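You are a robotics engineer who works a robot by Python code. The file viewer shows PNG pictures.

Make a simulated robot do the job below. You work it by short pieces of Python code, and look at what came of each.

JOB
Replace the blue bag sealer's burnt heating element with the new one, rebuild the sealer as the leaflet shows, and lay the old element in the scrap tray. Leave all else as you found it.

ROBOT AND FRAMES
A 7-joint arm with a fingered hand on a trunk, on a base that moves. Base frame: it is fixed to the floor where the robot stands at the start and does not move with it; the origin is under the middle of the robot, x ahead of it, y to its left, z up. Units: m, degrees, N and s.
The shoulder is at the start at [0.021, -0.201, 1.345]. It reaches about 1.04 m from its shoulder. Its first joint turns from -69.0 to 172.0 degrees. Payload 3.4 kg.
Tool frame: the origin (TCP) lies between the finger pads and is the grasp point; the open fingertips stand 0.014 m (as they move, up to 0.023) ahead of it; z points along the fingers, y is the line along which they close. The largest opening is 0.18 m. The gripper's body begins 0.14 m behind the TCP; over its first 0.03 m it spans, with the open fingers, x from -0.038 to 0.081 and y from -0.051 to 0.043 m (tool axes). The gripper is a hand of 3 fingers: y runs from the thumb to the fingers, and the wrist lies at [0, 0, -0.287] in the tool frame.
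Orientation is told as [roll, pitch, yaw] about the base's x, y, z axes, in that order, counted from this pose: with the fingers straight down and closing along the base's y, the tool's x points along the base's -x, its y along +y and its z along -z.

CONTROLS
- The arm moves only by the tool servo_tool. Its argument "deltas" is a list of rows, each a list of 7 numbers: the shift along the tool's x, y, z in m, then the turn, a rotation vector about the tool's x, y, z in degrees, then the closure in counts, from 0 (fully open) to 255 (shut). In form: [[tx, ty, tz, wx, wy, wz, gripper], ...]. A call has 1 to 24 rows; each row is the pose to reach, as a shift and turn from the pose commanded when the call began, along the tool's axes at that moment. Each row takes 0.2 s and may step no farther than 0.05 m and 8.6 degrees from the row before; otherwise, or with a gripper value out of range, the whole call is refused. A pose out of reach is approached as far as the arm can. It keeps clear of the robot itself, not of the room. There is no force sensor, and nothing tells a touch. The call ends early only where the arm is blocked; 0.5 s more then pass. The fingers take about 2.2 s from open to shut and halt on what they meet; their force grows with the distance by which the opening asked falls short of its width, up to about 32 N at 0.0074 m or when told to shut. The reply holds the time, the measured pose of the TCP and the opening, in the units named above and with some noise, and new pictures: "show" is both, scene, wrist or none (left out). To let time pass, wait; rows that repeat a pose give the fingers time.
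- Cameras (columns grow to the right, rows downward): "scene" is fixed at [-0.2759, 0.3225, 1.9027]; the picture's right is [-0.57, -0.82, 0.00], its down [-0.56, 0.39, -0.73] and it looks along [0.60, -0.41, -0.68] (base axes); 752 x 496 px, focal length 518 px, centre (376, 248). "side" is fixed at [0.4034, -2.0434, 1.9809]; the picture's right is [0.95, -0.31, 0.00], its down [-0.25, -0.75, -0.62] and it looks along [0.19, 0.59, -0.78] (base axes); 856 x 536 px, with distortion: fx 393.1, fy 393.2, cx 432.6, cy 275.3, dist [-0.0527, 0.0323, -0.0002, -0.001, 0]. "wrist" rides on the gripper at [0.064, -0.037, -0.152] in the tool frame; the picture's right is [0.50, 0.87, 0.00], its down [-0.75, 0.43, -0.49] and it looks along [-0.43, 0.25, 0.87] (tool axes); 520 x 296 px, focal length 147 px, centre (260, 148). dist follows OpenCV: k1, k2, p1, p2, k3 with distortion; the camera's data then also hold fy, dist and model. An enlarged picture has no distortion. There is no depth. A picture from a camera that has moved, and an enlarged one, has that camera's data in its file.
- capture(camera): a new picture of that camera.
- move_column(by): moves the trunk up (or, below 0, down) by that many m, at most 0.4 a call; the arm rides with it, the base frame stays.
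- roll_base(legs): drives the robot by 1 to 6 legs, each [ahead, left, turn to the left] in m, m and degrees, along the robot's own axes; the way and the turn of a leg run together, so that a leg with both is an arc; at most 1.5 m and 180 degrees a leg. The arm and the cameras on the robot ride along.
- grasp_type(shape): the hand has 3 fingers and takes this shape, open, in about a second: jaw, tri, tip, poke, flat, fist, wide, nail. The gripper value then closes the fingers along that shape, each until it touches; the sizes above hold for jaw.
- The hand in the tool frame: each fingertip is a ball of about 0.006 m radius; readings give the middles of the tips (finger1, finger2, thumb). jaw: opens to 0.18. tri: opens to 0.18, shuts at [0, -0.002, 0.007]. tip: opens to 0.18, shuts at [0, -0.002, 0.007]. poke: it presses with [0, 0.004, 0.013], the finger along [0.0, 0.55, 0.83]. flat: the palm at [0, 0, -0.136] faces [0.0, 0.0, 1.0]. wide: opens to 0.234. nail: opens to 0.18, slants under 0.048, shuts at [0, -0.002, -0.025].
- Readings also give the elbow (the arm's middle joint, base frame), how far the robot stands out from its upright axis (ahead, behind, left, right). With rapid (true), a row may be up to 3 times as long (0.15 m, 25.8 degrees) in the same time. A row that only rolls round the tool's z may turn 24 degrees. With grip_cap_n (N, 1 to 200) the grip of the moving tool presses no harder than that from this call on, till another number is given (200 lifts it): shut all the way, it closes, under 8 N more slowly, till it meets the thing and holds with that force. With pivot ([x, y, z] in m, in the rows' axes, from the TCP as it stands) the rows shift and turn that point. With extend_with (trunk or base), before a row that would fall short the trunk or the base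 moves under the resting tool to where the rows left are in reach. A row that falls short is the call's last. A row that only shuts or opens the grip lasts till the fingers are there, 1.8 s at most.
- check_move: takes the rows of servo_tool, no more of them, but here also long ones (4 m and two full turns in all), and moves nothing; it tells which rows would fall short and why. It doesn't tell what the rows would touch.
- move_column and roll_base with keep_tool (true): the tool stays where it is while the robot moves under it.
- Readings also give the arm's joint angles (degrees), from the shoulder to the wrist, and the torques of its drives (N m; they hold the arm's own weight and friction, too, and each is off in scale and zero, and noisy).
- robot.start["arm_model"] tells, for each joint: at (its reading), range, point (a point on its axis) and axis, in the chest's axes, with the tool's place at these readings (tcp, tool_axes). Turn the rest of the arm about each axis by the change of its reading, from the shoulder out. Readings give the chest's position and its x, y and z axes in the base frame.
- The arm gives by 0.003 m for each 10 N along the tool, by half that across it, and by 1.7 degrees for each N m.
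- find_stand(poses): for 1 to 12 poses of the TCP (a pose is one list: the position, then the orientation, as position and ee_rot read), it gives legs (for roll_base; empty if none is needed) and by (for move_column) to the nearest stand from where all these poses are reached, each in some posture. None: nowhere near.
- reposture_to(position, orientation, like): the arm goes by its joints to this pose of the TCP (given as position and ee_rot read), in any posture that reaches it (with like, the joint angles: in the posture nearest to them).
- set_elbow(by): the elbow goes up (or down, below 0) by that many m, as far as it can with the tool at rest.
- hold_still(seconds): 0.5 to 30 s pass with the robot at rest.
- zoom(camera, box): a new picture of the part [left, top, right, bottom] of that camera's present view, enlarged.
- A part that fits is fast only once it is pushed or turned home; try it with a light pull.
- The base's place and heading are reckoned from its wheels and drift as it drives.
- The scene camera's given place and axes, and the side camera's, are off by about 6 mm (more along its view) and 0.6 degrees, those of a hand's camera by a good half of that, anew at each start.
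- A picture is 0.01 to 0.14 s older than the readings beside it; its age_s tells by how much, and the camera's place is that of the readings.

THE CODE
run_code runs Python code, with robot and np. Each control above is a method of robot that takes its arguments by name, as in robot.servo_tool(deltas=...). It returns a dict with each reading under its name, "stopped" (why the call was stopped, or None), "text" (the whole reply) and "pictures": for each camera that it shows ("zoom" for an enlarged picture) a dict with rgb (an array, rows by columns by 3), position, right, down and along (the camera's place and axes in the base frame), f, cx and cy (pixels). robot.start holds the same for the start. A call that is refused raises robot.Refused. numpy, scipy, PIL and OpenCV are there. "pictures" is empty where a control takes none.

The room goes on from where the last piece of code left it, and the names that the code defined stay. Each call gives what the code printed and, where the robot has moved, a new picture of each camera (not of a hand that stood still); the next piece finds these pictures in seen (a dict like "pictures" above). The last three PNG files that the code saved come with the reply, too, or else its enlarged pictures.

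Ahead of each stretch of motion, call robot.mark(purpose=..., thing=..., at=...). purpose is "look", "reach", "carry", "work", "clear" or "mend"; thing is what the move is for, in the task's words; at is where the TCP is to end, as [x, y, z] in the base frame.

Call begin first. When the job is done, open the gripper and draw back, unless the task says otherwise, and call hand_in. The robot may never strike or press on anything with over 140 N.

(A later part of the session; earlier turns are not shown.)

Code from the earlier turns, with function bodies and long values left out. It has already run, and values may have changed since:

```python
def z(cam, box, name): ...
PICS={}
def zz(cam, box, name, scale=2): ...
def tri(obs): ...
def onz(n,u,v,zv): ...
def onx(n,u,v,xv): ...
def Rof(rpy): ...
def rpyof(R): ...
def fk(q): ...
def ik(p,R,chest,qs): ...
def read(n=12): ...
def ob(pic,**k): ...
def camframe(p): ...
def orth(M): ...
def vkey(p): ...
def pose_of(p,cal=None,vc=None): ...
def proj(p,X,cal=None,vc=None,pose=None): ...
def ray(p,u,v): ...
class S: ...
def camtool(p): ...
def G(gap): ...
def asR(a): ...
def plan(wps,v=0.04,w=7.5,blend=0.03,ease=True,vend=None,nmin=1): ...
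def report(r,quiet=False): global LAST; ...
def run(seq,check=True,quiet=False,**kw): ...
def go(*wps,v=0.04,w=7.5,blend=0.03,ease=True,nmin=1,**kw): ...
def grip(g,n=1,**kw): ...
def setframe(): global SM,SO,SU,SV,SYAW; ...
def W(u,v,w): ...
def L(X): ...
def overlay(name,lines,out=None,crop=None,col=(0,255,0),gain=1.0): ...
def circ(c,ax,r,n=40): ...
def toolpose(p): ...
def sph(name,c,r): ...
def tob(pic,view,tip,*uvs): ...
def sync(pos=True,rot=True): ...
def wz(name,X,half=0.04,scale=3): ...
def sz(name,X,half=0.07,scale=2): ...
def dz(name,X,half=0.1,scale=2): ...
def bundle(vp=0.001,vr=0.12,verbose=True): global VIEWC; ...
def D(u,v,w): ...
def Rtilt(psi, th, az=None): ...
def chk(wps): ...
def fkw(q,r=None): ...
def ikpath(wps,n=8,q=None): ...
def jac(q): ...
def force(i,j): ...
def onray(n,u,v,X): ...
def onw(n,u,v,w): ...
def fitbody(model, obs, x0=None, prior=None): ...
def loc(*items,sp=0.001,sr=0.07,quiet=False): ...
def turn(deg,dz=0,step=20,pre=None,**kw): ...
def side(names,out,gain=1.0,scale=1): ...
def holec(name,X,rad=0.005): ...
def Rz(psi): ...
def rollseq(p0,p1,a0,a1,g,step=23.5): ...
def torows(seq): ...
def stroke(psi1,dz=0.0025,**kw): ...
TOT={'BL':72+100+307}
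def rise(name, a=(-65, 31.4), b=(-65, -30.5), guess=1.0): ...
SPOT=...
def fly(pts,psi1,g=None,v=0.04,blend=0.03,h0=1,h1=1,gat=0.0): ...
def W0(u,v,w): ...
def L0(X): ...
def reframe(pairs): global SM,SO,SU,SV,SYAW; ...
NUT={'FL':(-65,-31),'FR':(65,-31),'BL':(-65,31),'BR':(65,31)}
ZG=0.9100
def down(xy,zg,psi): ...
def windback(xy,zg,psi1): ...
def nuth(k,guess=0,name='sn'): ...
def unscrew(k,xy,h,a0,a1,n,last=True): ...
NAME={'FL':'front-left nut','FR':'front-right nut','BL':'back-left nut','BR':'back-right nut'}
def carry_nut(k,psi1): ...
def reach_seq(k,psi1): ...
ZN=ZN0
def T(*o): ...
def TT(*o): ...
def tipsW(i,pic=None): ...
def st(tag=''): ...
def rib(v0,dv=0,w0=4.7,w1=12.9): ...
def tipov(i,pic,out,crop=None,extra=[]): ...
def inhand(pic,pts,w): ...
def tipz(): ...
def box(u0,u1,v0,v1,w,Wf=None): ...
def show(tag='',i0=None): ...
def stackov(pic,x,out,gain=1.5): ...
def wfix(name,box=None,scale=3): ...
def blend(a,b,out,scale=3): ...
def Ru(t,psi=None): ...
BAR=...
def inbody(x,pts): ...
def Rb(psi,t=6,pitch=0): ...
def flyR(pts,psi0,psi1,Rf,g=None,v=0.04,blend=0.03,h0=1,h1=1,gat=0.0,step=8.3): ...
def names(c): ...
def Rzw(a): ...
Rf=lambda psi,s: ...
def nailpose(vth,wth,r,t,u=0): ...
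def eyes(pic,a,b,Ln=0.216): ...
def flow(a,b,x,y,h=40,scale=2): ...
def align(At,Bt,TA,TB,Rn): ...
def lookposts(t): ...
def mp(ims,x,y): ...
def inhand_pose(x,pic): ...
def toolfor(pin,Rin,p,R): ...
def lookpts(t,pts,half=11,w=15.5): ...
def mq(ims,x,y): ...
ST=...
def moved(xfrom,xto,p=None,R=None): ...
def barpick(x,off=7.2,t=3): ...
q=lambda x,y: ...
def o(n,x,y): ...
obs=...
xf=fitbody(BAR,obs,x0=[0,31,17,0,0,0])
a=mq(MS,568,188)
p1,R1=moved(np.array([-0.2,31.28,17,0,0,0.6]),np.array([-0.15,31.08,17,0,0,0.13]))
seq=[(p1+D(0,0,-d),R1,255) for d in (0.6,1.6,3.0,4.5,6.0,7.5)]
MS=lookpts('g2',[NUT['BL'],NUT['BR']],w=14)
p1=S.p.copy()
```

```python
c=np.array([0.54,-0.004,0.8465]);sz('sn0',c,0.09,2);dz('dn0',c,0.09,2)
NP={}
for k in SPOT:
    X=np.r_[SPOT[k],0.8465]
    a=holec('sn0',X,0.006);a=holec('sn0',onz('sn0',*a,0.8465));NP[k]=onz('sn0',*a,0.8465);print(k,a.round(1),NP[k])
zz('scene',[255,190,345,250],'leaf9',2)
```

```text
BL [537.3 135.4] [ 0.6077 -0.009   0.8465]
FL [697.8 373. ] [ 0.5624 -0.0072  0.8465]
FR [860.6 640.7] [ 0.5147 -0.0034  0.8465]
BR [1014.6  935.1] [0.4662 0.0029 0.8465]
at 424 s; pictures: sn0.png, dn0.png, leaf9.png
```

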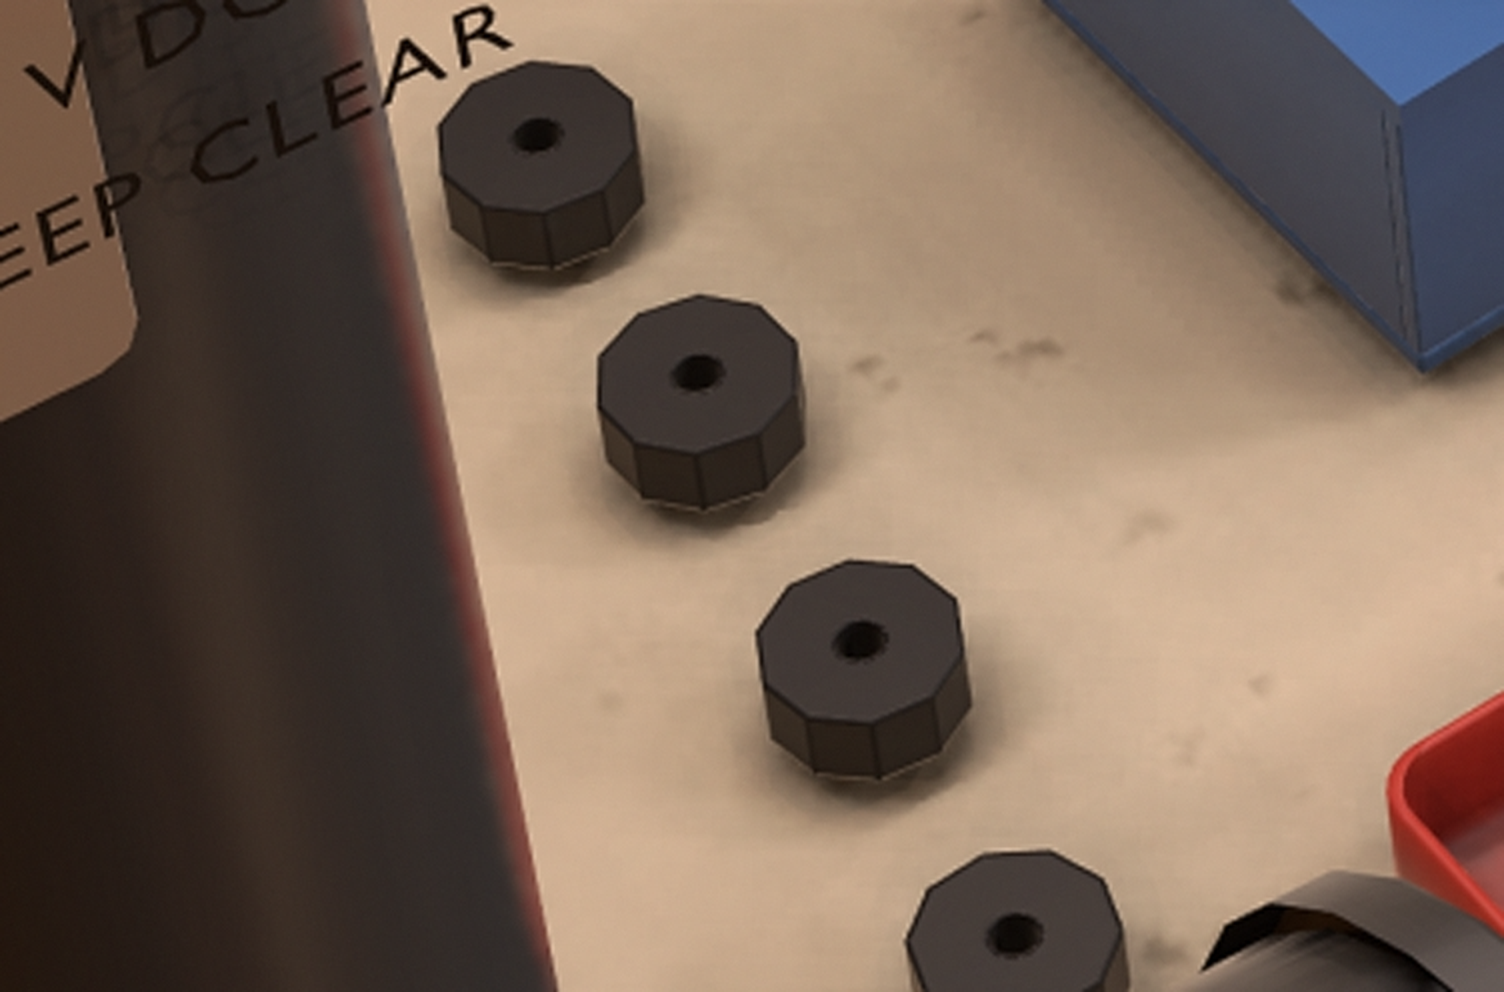

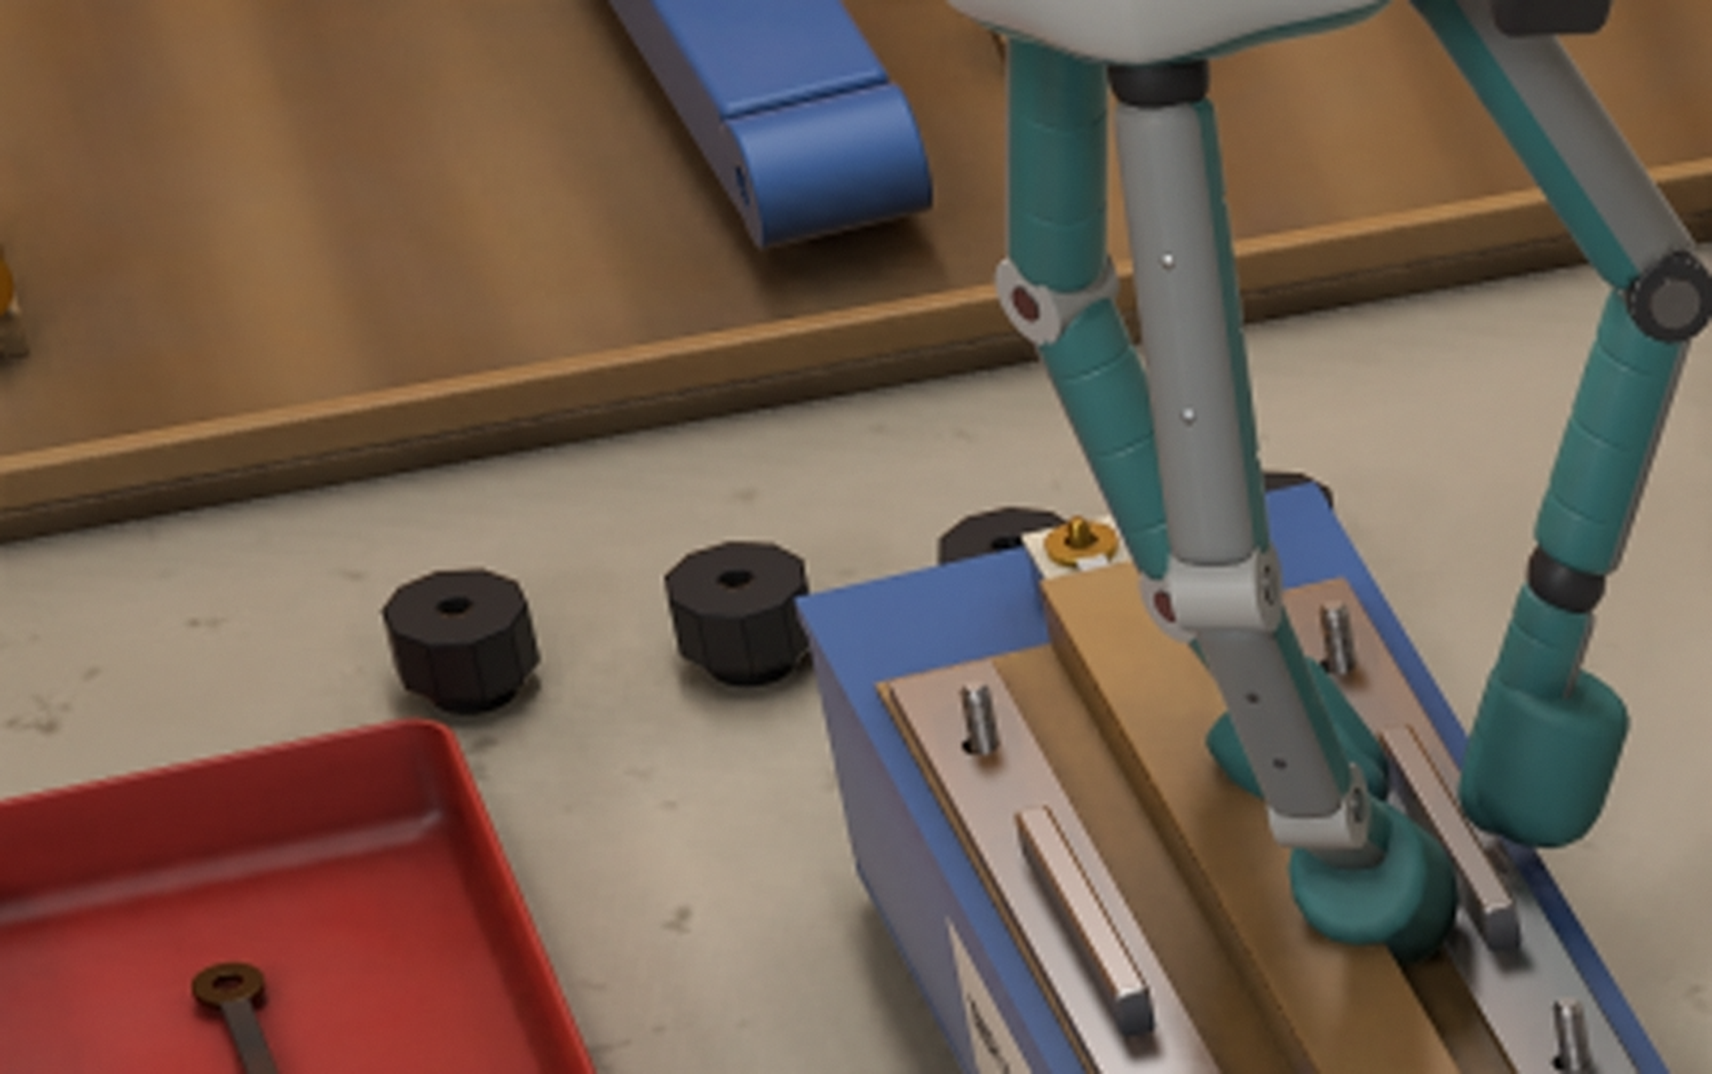

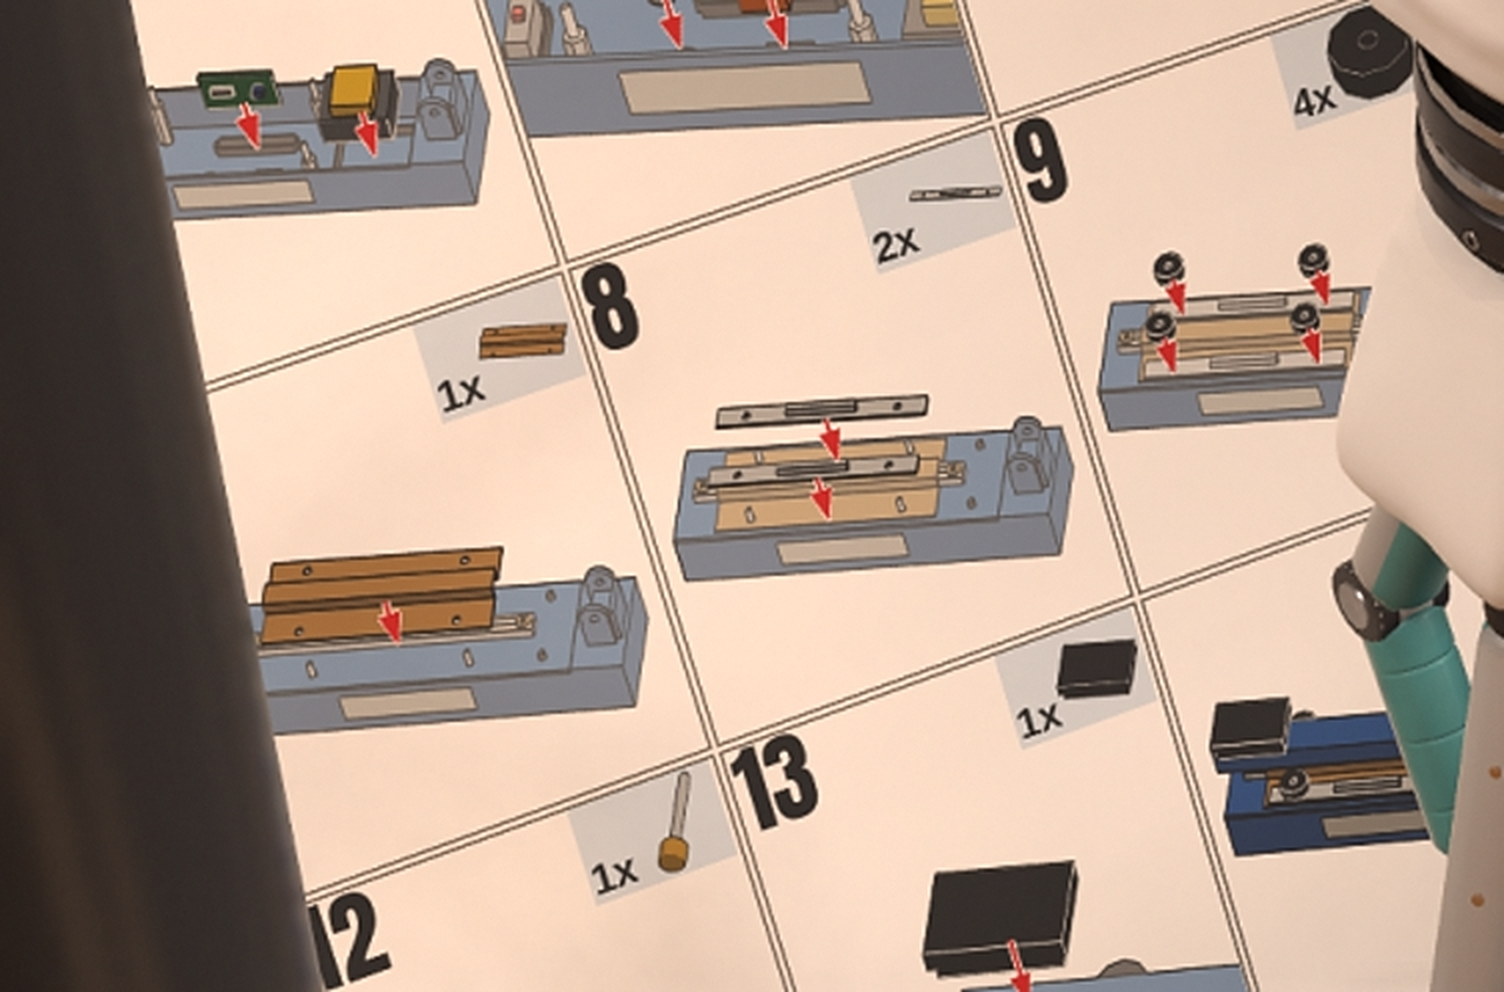

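```python
print(tri([('sn0',1014.6,935.1),('dn0',453,605)]),tri([('sn0',860.6,640.7),('dn0',735,578)]))
k='BR';t=NP[k][:2]+[0.001,0]
robot.mark(purpose='reach',thing=NAME[k],at=[float(t[0]),float(t[1]),0.849])
p0=S.p.copy();R0_=S.R.copy();g=G(0.036)
seq=plan([(p0+D(0,0.5,16),None,None),(p0+[0,0.005,0.04],Rz(100),G(0.024)),(np.r_[t+[0.01,-0.02],0.935],Rz(135),g),(np.r_[t,0.885],Rz(145),g),(np.r_[t,0.865],Rz(145),g)],v=[0.012,0.03,0.04,0.03,0.015],w=8.0,blend=0.025)
print(len(seq));run(seq);S.psi=145
wz('wn1',np.r_[t,0.8465],0.035,3);sz('sn1',np.r_[t,0.85],0.06,2);dz('dn1',np.r_[t,0.85],0.06,2)
```

```text
(array([0.4661, 0.0029, 0.8464]), [0.000202189439516012, 0.00020218943951631107]) (array([ 0.5147, -0.0035,  0.8463]), [9.730059178811803e-05, 9.73005917880561e-05])
13
t 427.3 stop None | cmd [0.4672 0.0029 0.865 ] [  0.   0. 145.] | read-cmd [-2.3  1.7 -1.1] cam-cmd [-1.6 -0.4 -0.8] [-0.17  0.38  0.06]
  gap 0.035 tips [[20.5, 12.3, 8.0], [-21.4, 12.5, 6.9], [0.4, -25.0, 8.3]] q [68.4, 63.2, -79.3, 113.6, -103.5, 85.6, -5.0] tq [14.38, 5.54, 8.6, 3.07, 0.89, -0.01, -0.1]
at 427 s; pictures: scene, wrist, side, wn1.png, sn1.png, dn1.png
```

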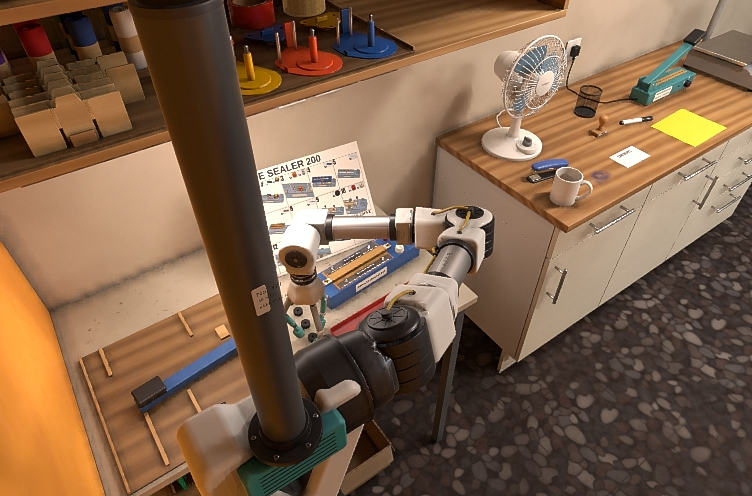

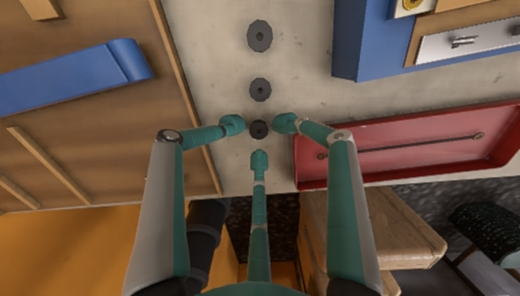

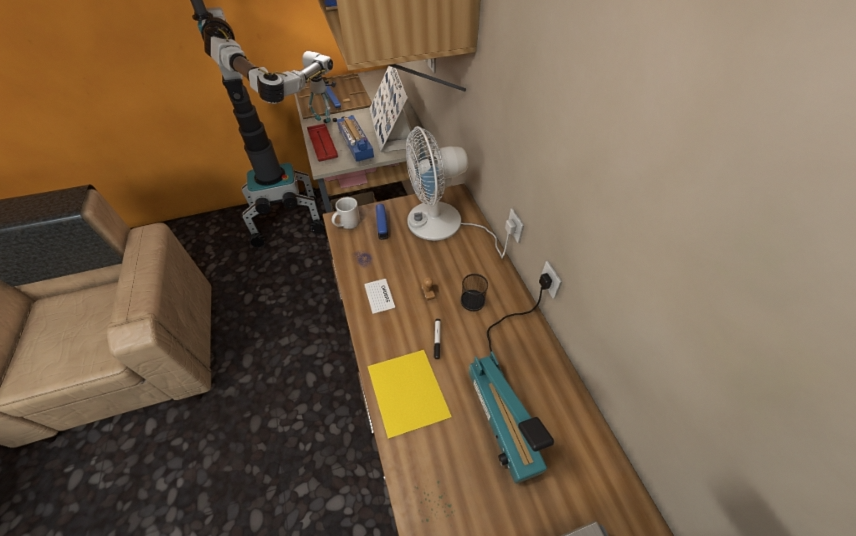

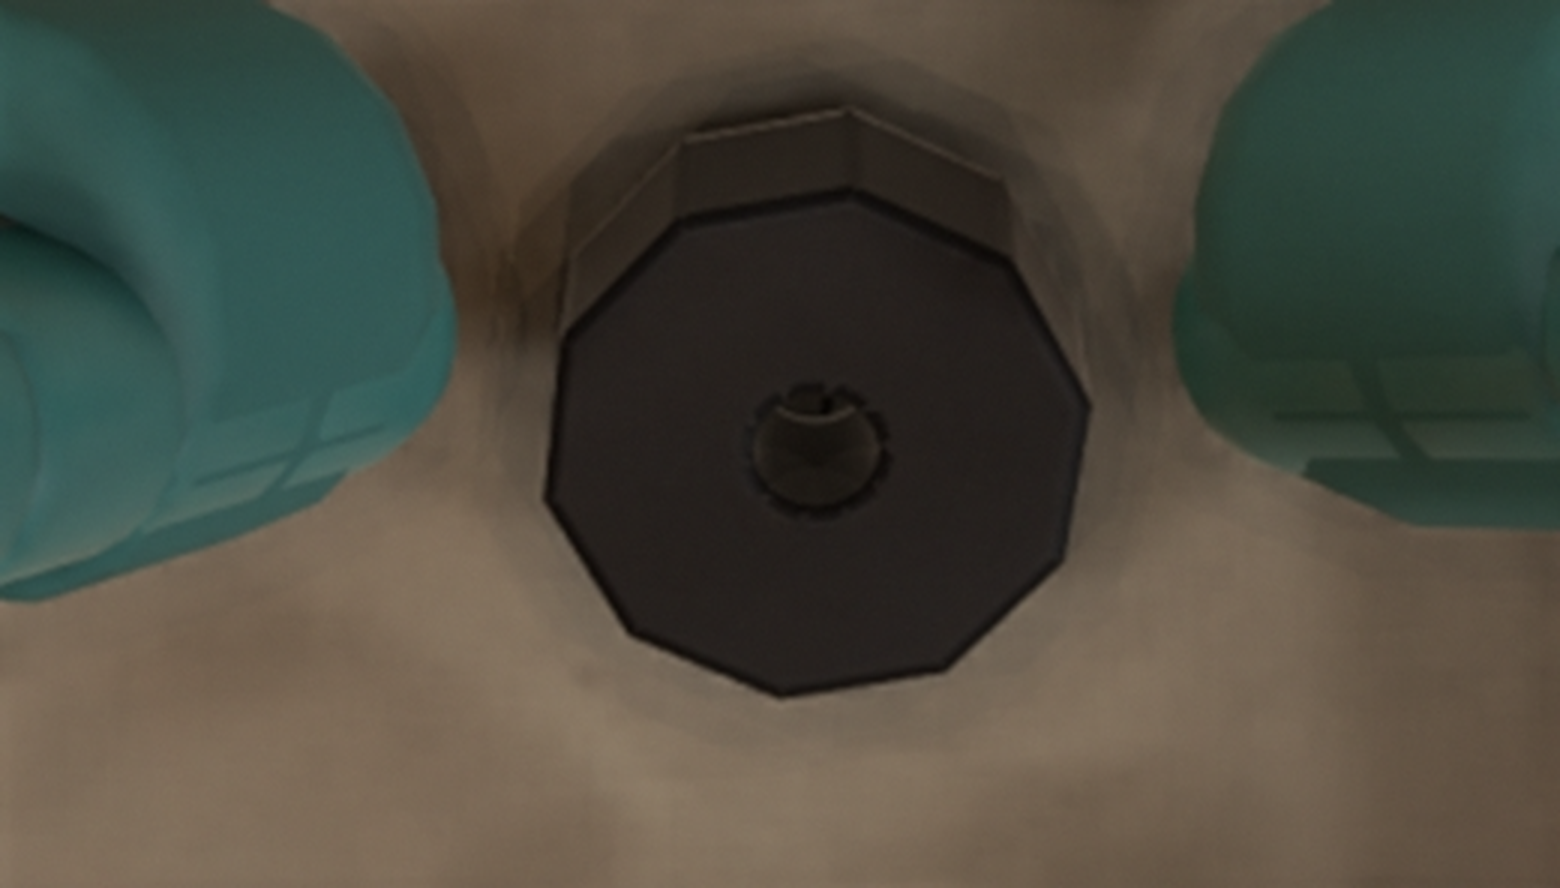

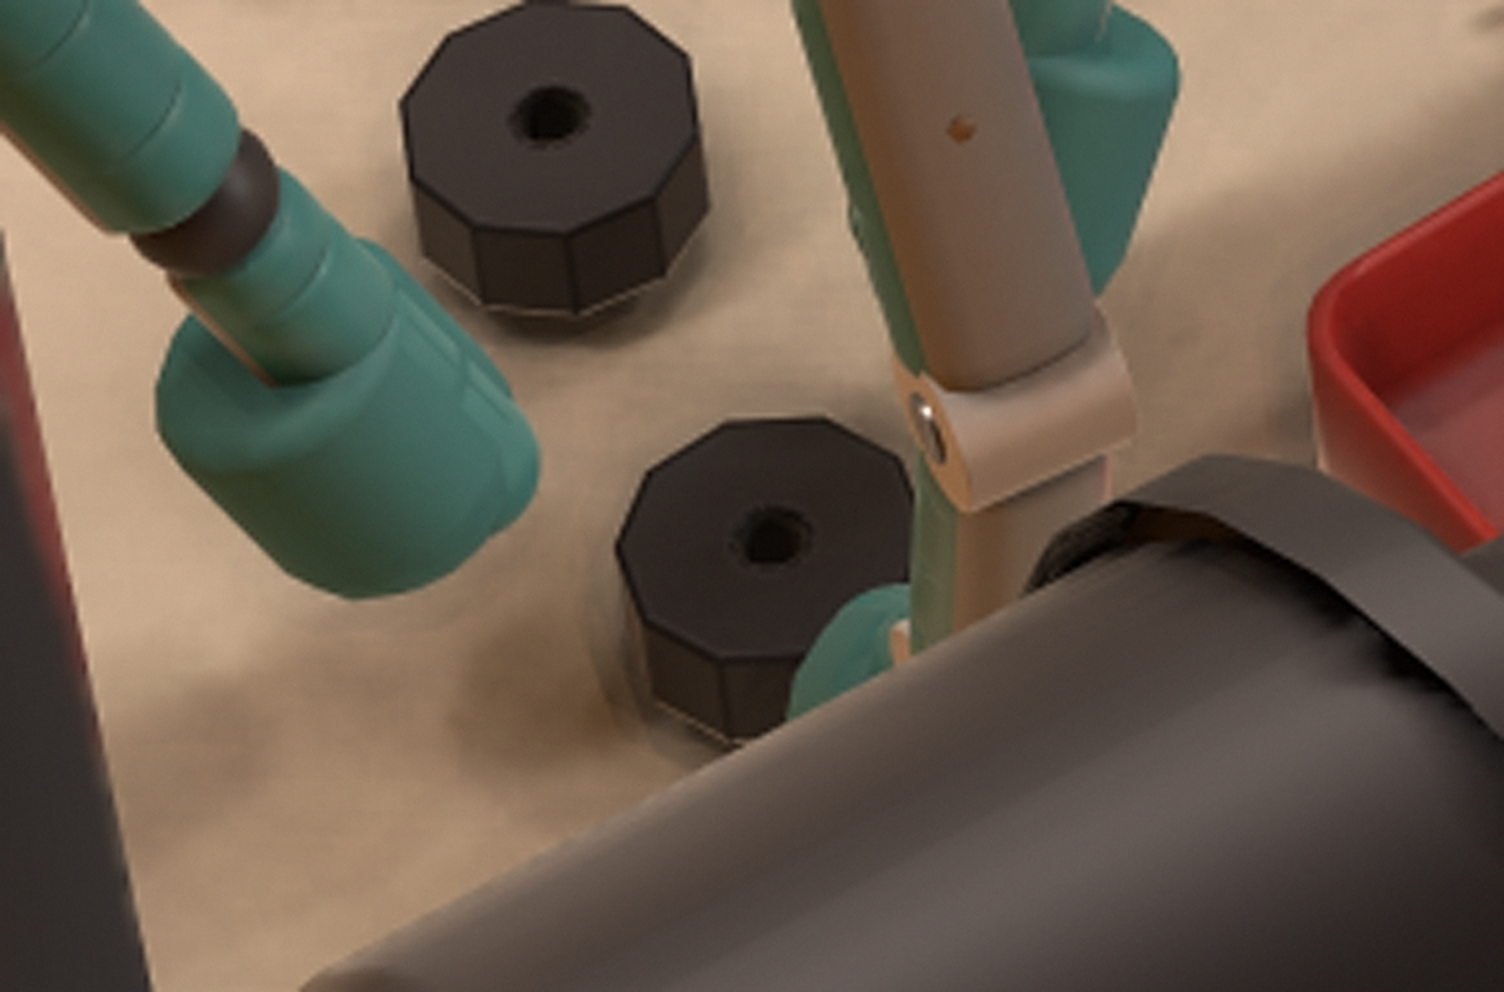

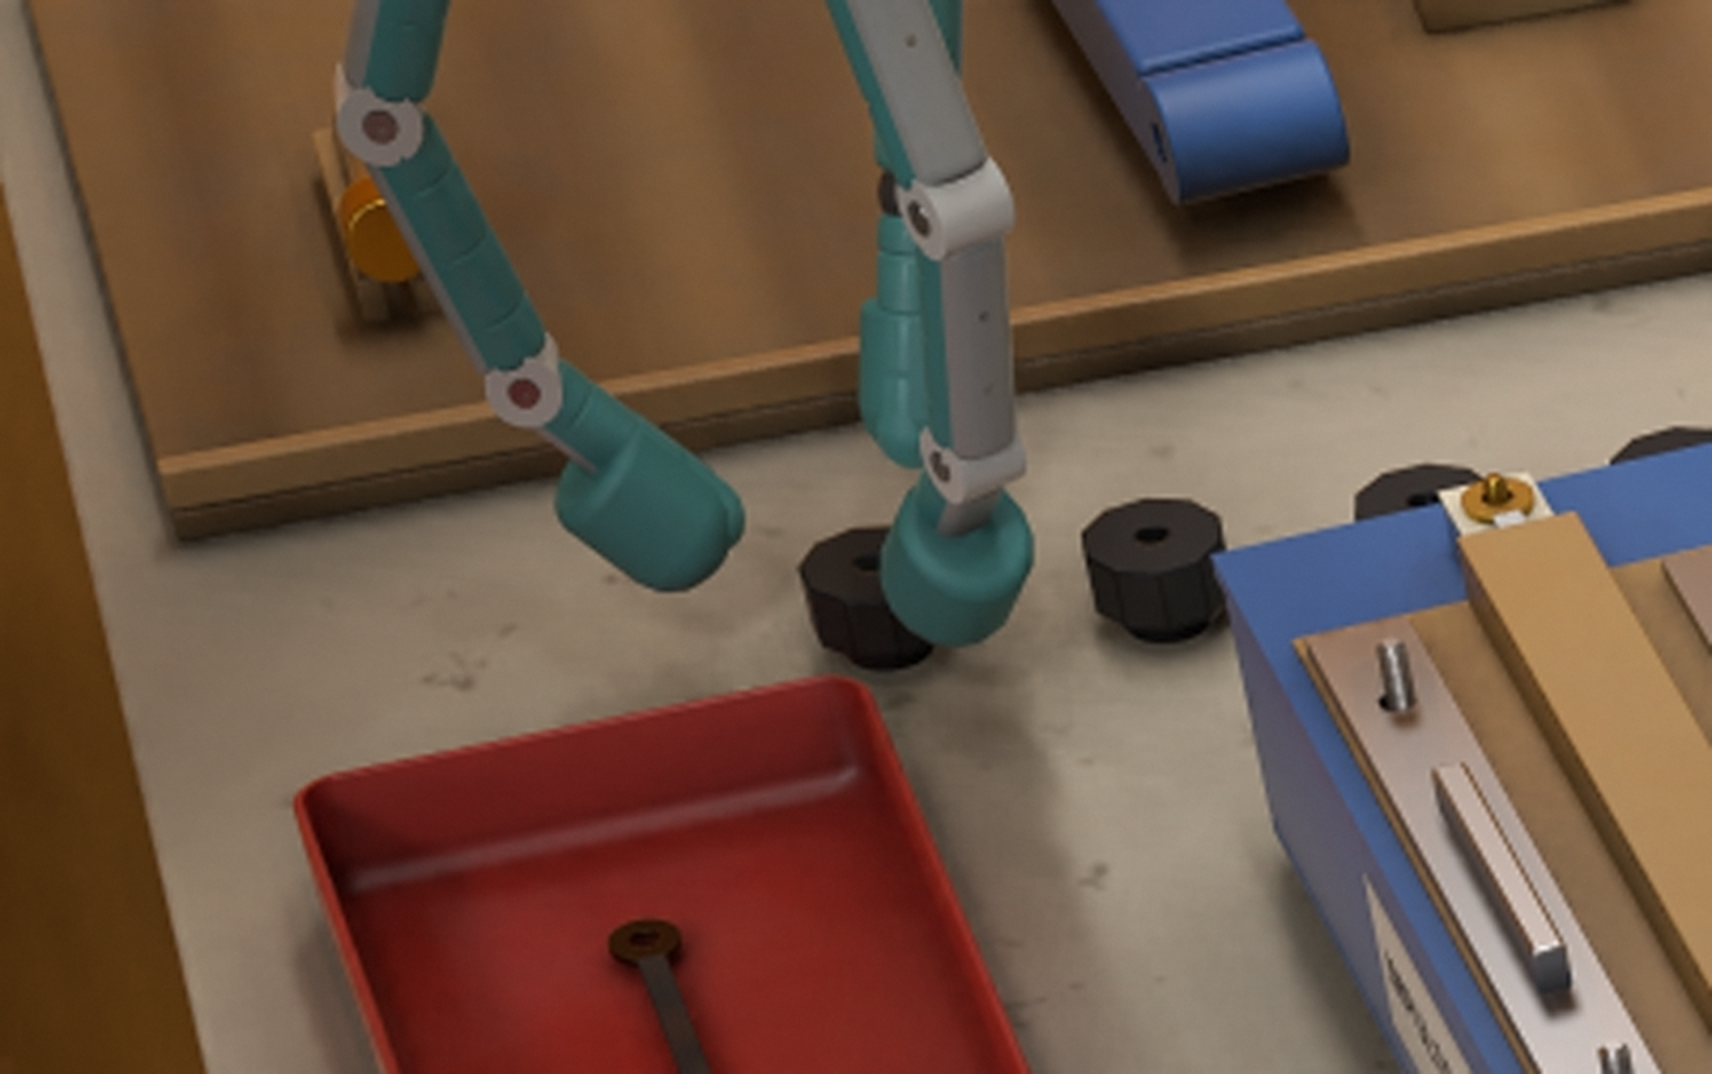

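```python
def nutoff(pic,u,v,z):
    X=onz(pic,u,v,z);tp,tR=toolpose(PICS[pic]);a=-tR[:,2];c=tp+a*((z-tp[2])/a[2]);return X-c,X
d,X=nutoff('wn1',819,450,0.8464);print(d*1000,X)
xy=S.p[:2]+d[:2];ZP=0.8503
seq=[(np.r_[xy,0.860],Rz(145),G(0.033)),(np.r_[xy,0.855],Rz(145),G(0.030)),(np.r_[xy,ZP+0.001],Rz(145),G(0.027)),(np.r_[xy,ZP],Rz(145),G(0.025)),(np.r_[xy,ZP],Rz(145),255)]
run(seq,grip_cap_n=16)
wz('wn2',np.r_[xy,0.8465],0.035,3)
```

```text
[ 2.0006 -0.4961  0.    ] [0.4675 0.0019 0.8464]
t 429.4 stop None | cmd [0.4692 0.0024 0.8503] [  0.   0. 145.] | read-cmd [-1.8  0.3 -0.2] cam-cmd [-3.1 -1.   0.3] [-0.11  0.52  0.11]
  gap 0.0237 tips [[13.2, 7.9, 6.2], [-11.7, 8.3, 6.0], [0.1, -16.2, 5.9]] q [67.1, 62.8, -79.8, 112.5, -104.7, 84.1, -5.4] tq [14.91, 5.62, 8.75, 2.94, 0.98, 0.07, -0.06]
at 429 s; pictures: scene, wrist, side, wn2.png
```

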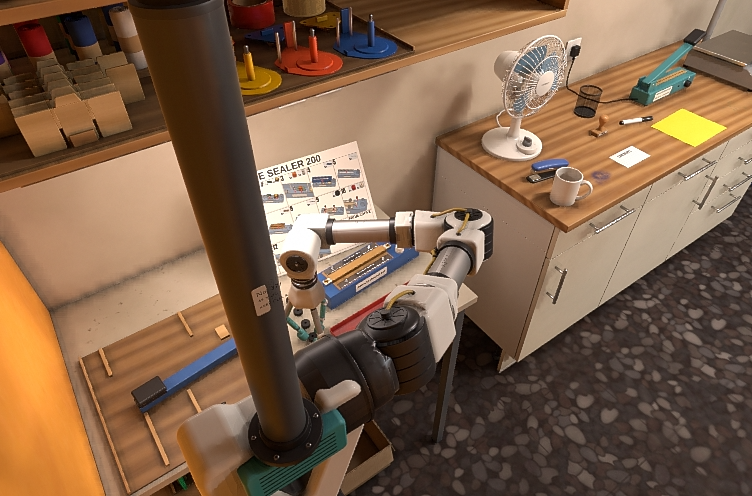

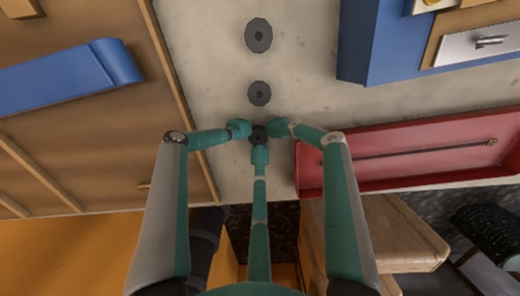

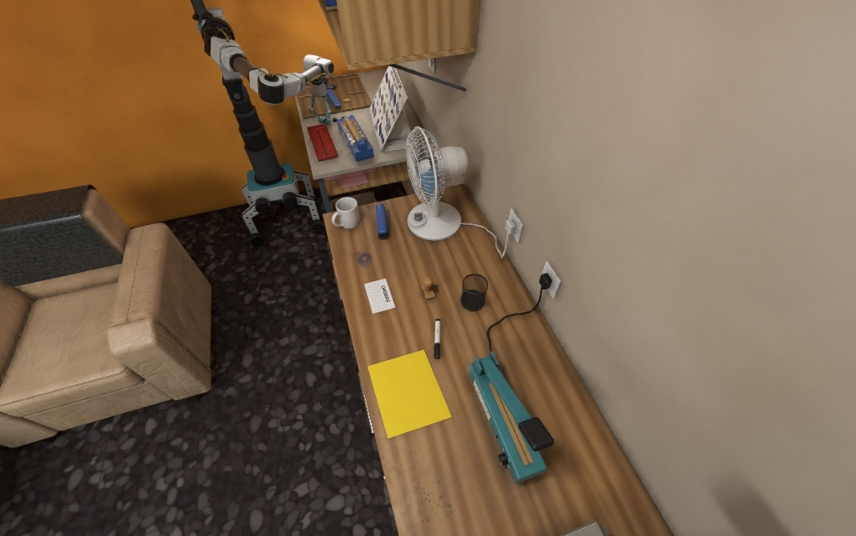

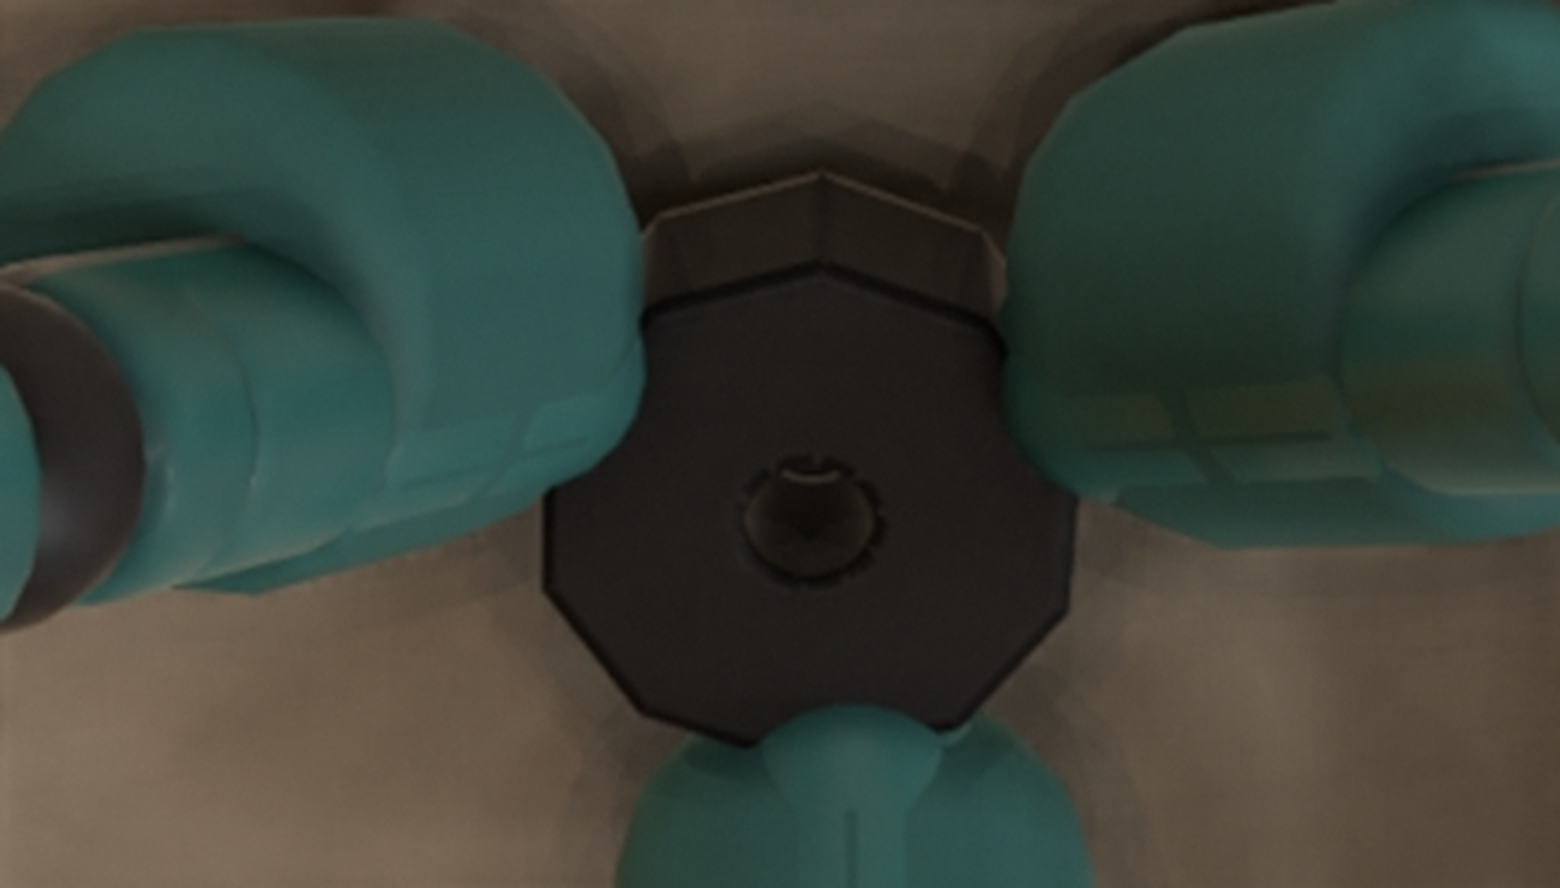

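```python
d,X=nutoff('wn2',812,520,0.8464);tp,tR=toolpose(PICS['wn2']);nin=tR.T@(X-tp);print('in hand',nin*1000)
print([ (np.array(e[8])*1000).round(1).tolist() for e in S.log[60:100:8]])
def tostud(k,psi1,nin,w=35.0):
    p=S.p.copy();tgt=np.r_[ST[k][:2],W(0,0,w)[2]]-Rz(psi1)@nin+[0,0,0.001]
    d=tgt[:2]-p[:2];d/=np.linalg.norm(d)
    robot.mark(purpose='carry',thing=NAME[k],at=[float(tgt[0]),float(tgt[1]),0.912])
    seq=fly([p+[0,0,0.025],np.r_[p[:2]+0.02*d,0.945],np.r_[tgt[:2],0.948],tgt],psi1,v=[0.014,0.04,0.04,0.012],blend=0.025,h0=2,h1=1)
    print(len(seq));run(seq);S.psi=psi1
def nutlook(k,tag,w=30):
    X=W(*NUT[k],w);wz('w'+tag,X,0.035,3);sz('s'+tag,W(*NUT[k],w-8),0.04,2);dz('d'+tag,W(*NUT[k],w-8),0.04,2)
tostud('BR',254,nin);nutlook('BR','n3')
```

```text
in hand [-0.3557 -0.3533  4.1564]
[[[13.5, 8.7, 5.7], [-13.7, 7.9, 4.9], [-0.2, -14.8, 4.8]], [[21.3, 12.7, 6.7], [-21.4, 12.3, 7.4], [-0.5, -23.8, 6.9]], [[4.8, 4.3, 6.1], [-5.7, 3.5, 6.0], [0.4, -8.4, 6.4]], [[2.4, 3.0, 6.1], [-7.4, 4.5, 5.8], [-0.7, -7.0, 5.1]], [[6.2, 4.4, 4.6], [-5.8, 4.3, 4.8], [0.0, -9.7, 7.7]]]
16
t 432.9 stop None | cmd [ 0.6167 -0.27    0.9259] [   0.    0. -106.] | read-cmd [-1.   2.2  0.6] cam-cmd [-0.2 -0.   1.5] [-0.23  0.05  0.23]
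  gap 0.0237 tips [[13.2, 7.9, 6.2], [-12.5, 7.2, 6.5], [-0.1, -17.3, 6.7]] q [76.7, 65.8, -74.9, 65.9, -96.6, 88.9, -164.8] tq [17.02, 5.79, 8.63, 1.92, 1.0, 0.01, -0.07]
at 433 s; pictures: scene, wrist, side, wn3.png, sn3.png, dn3.png
```

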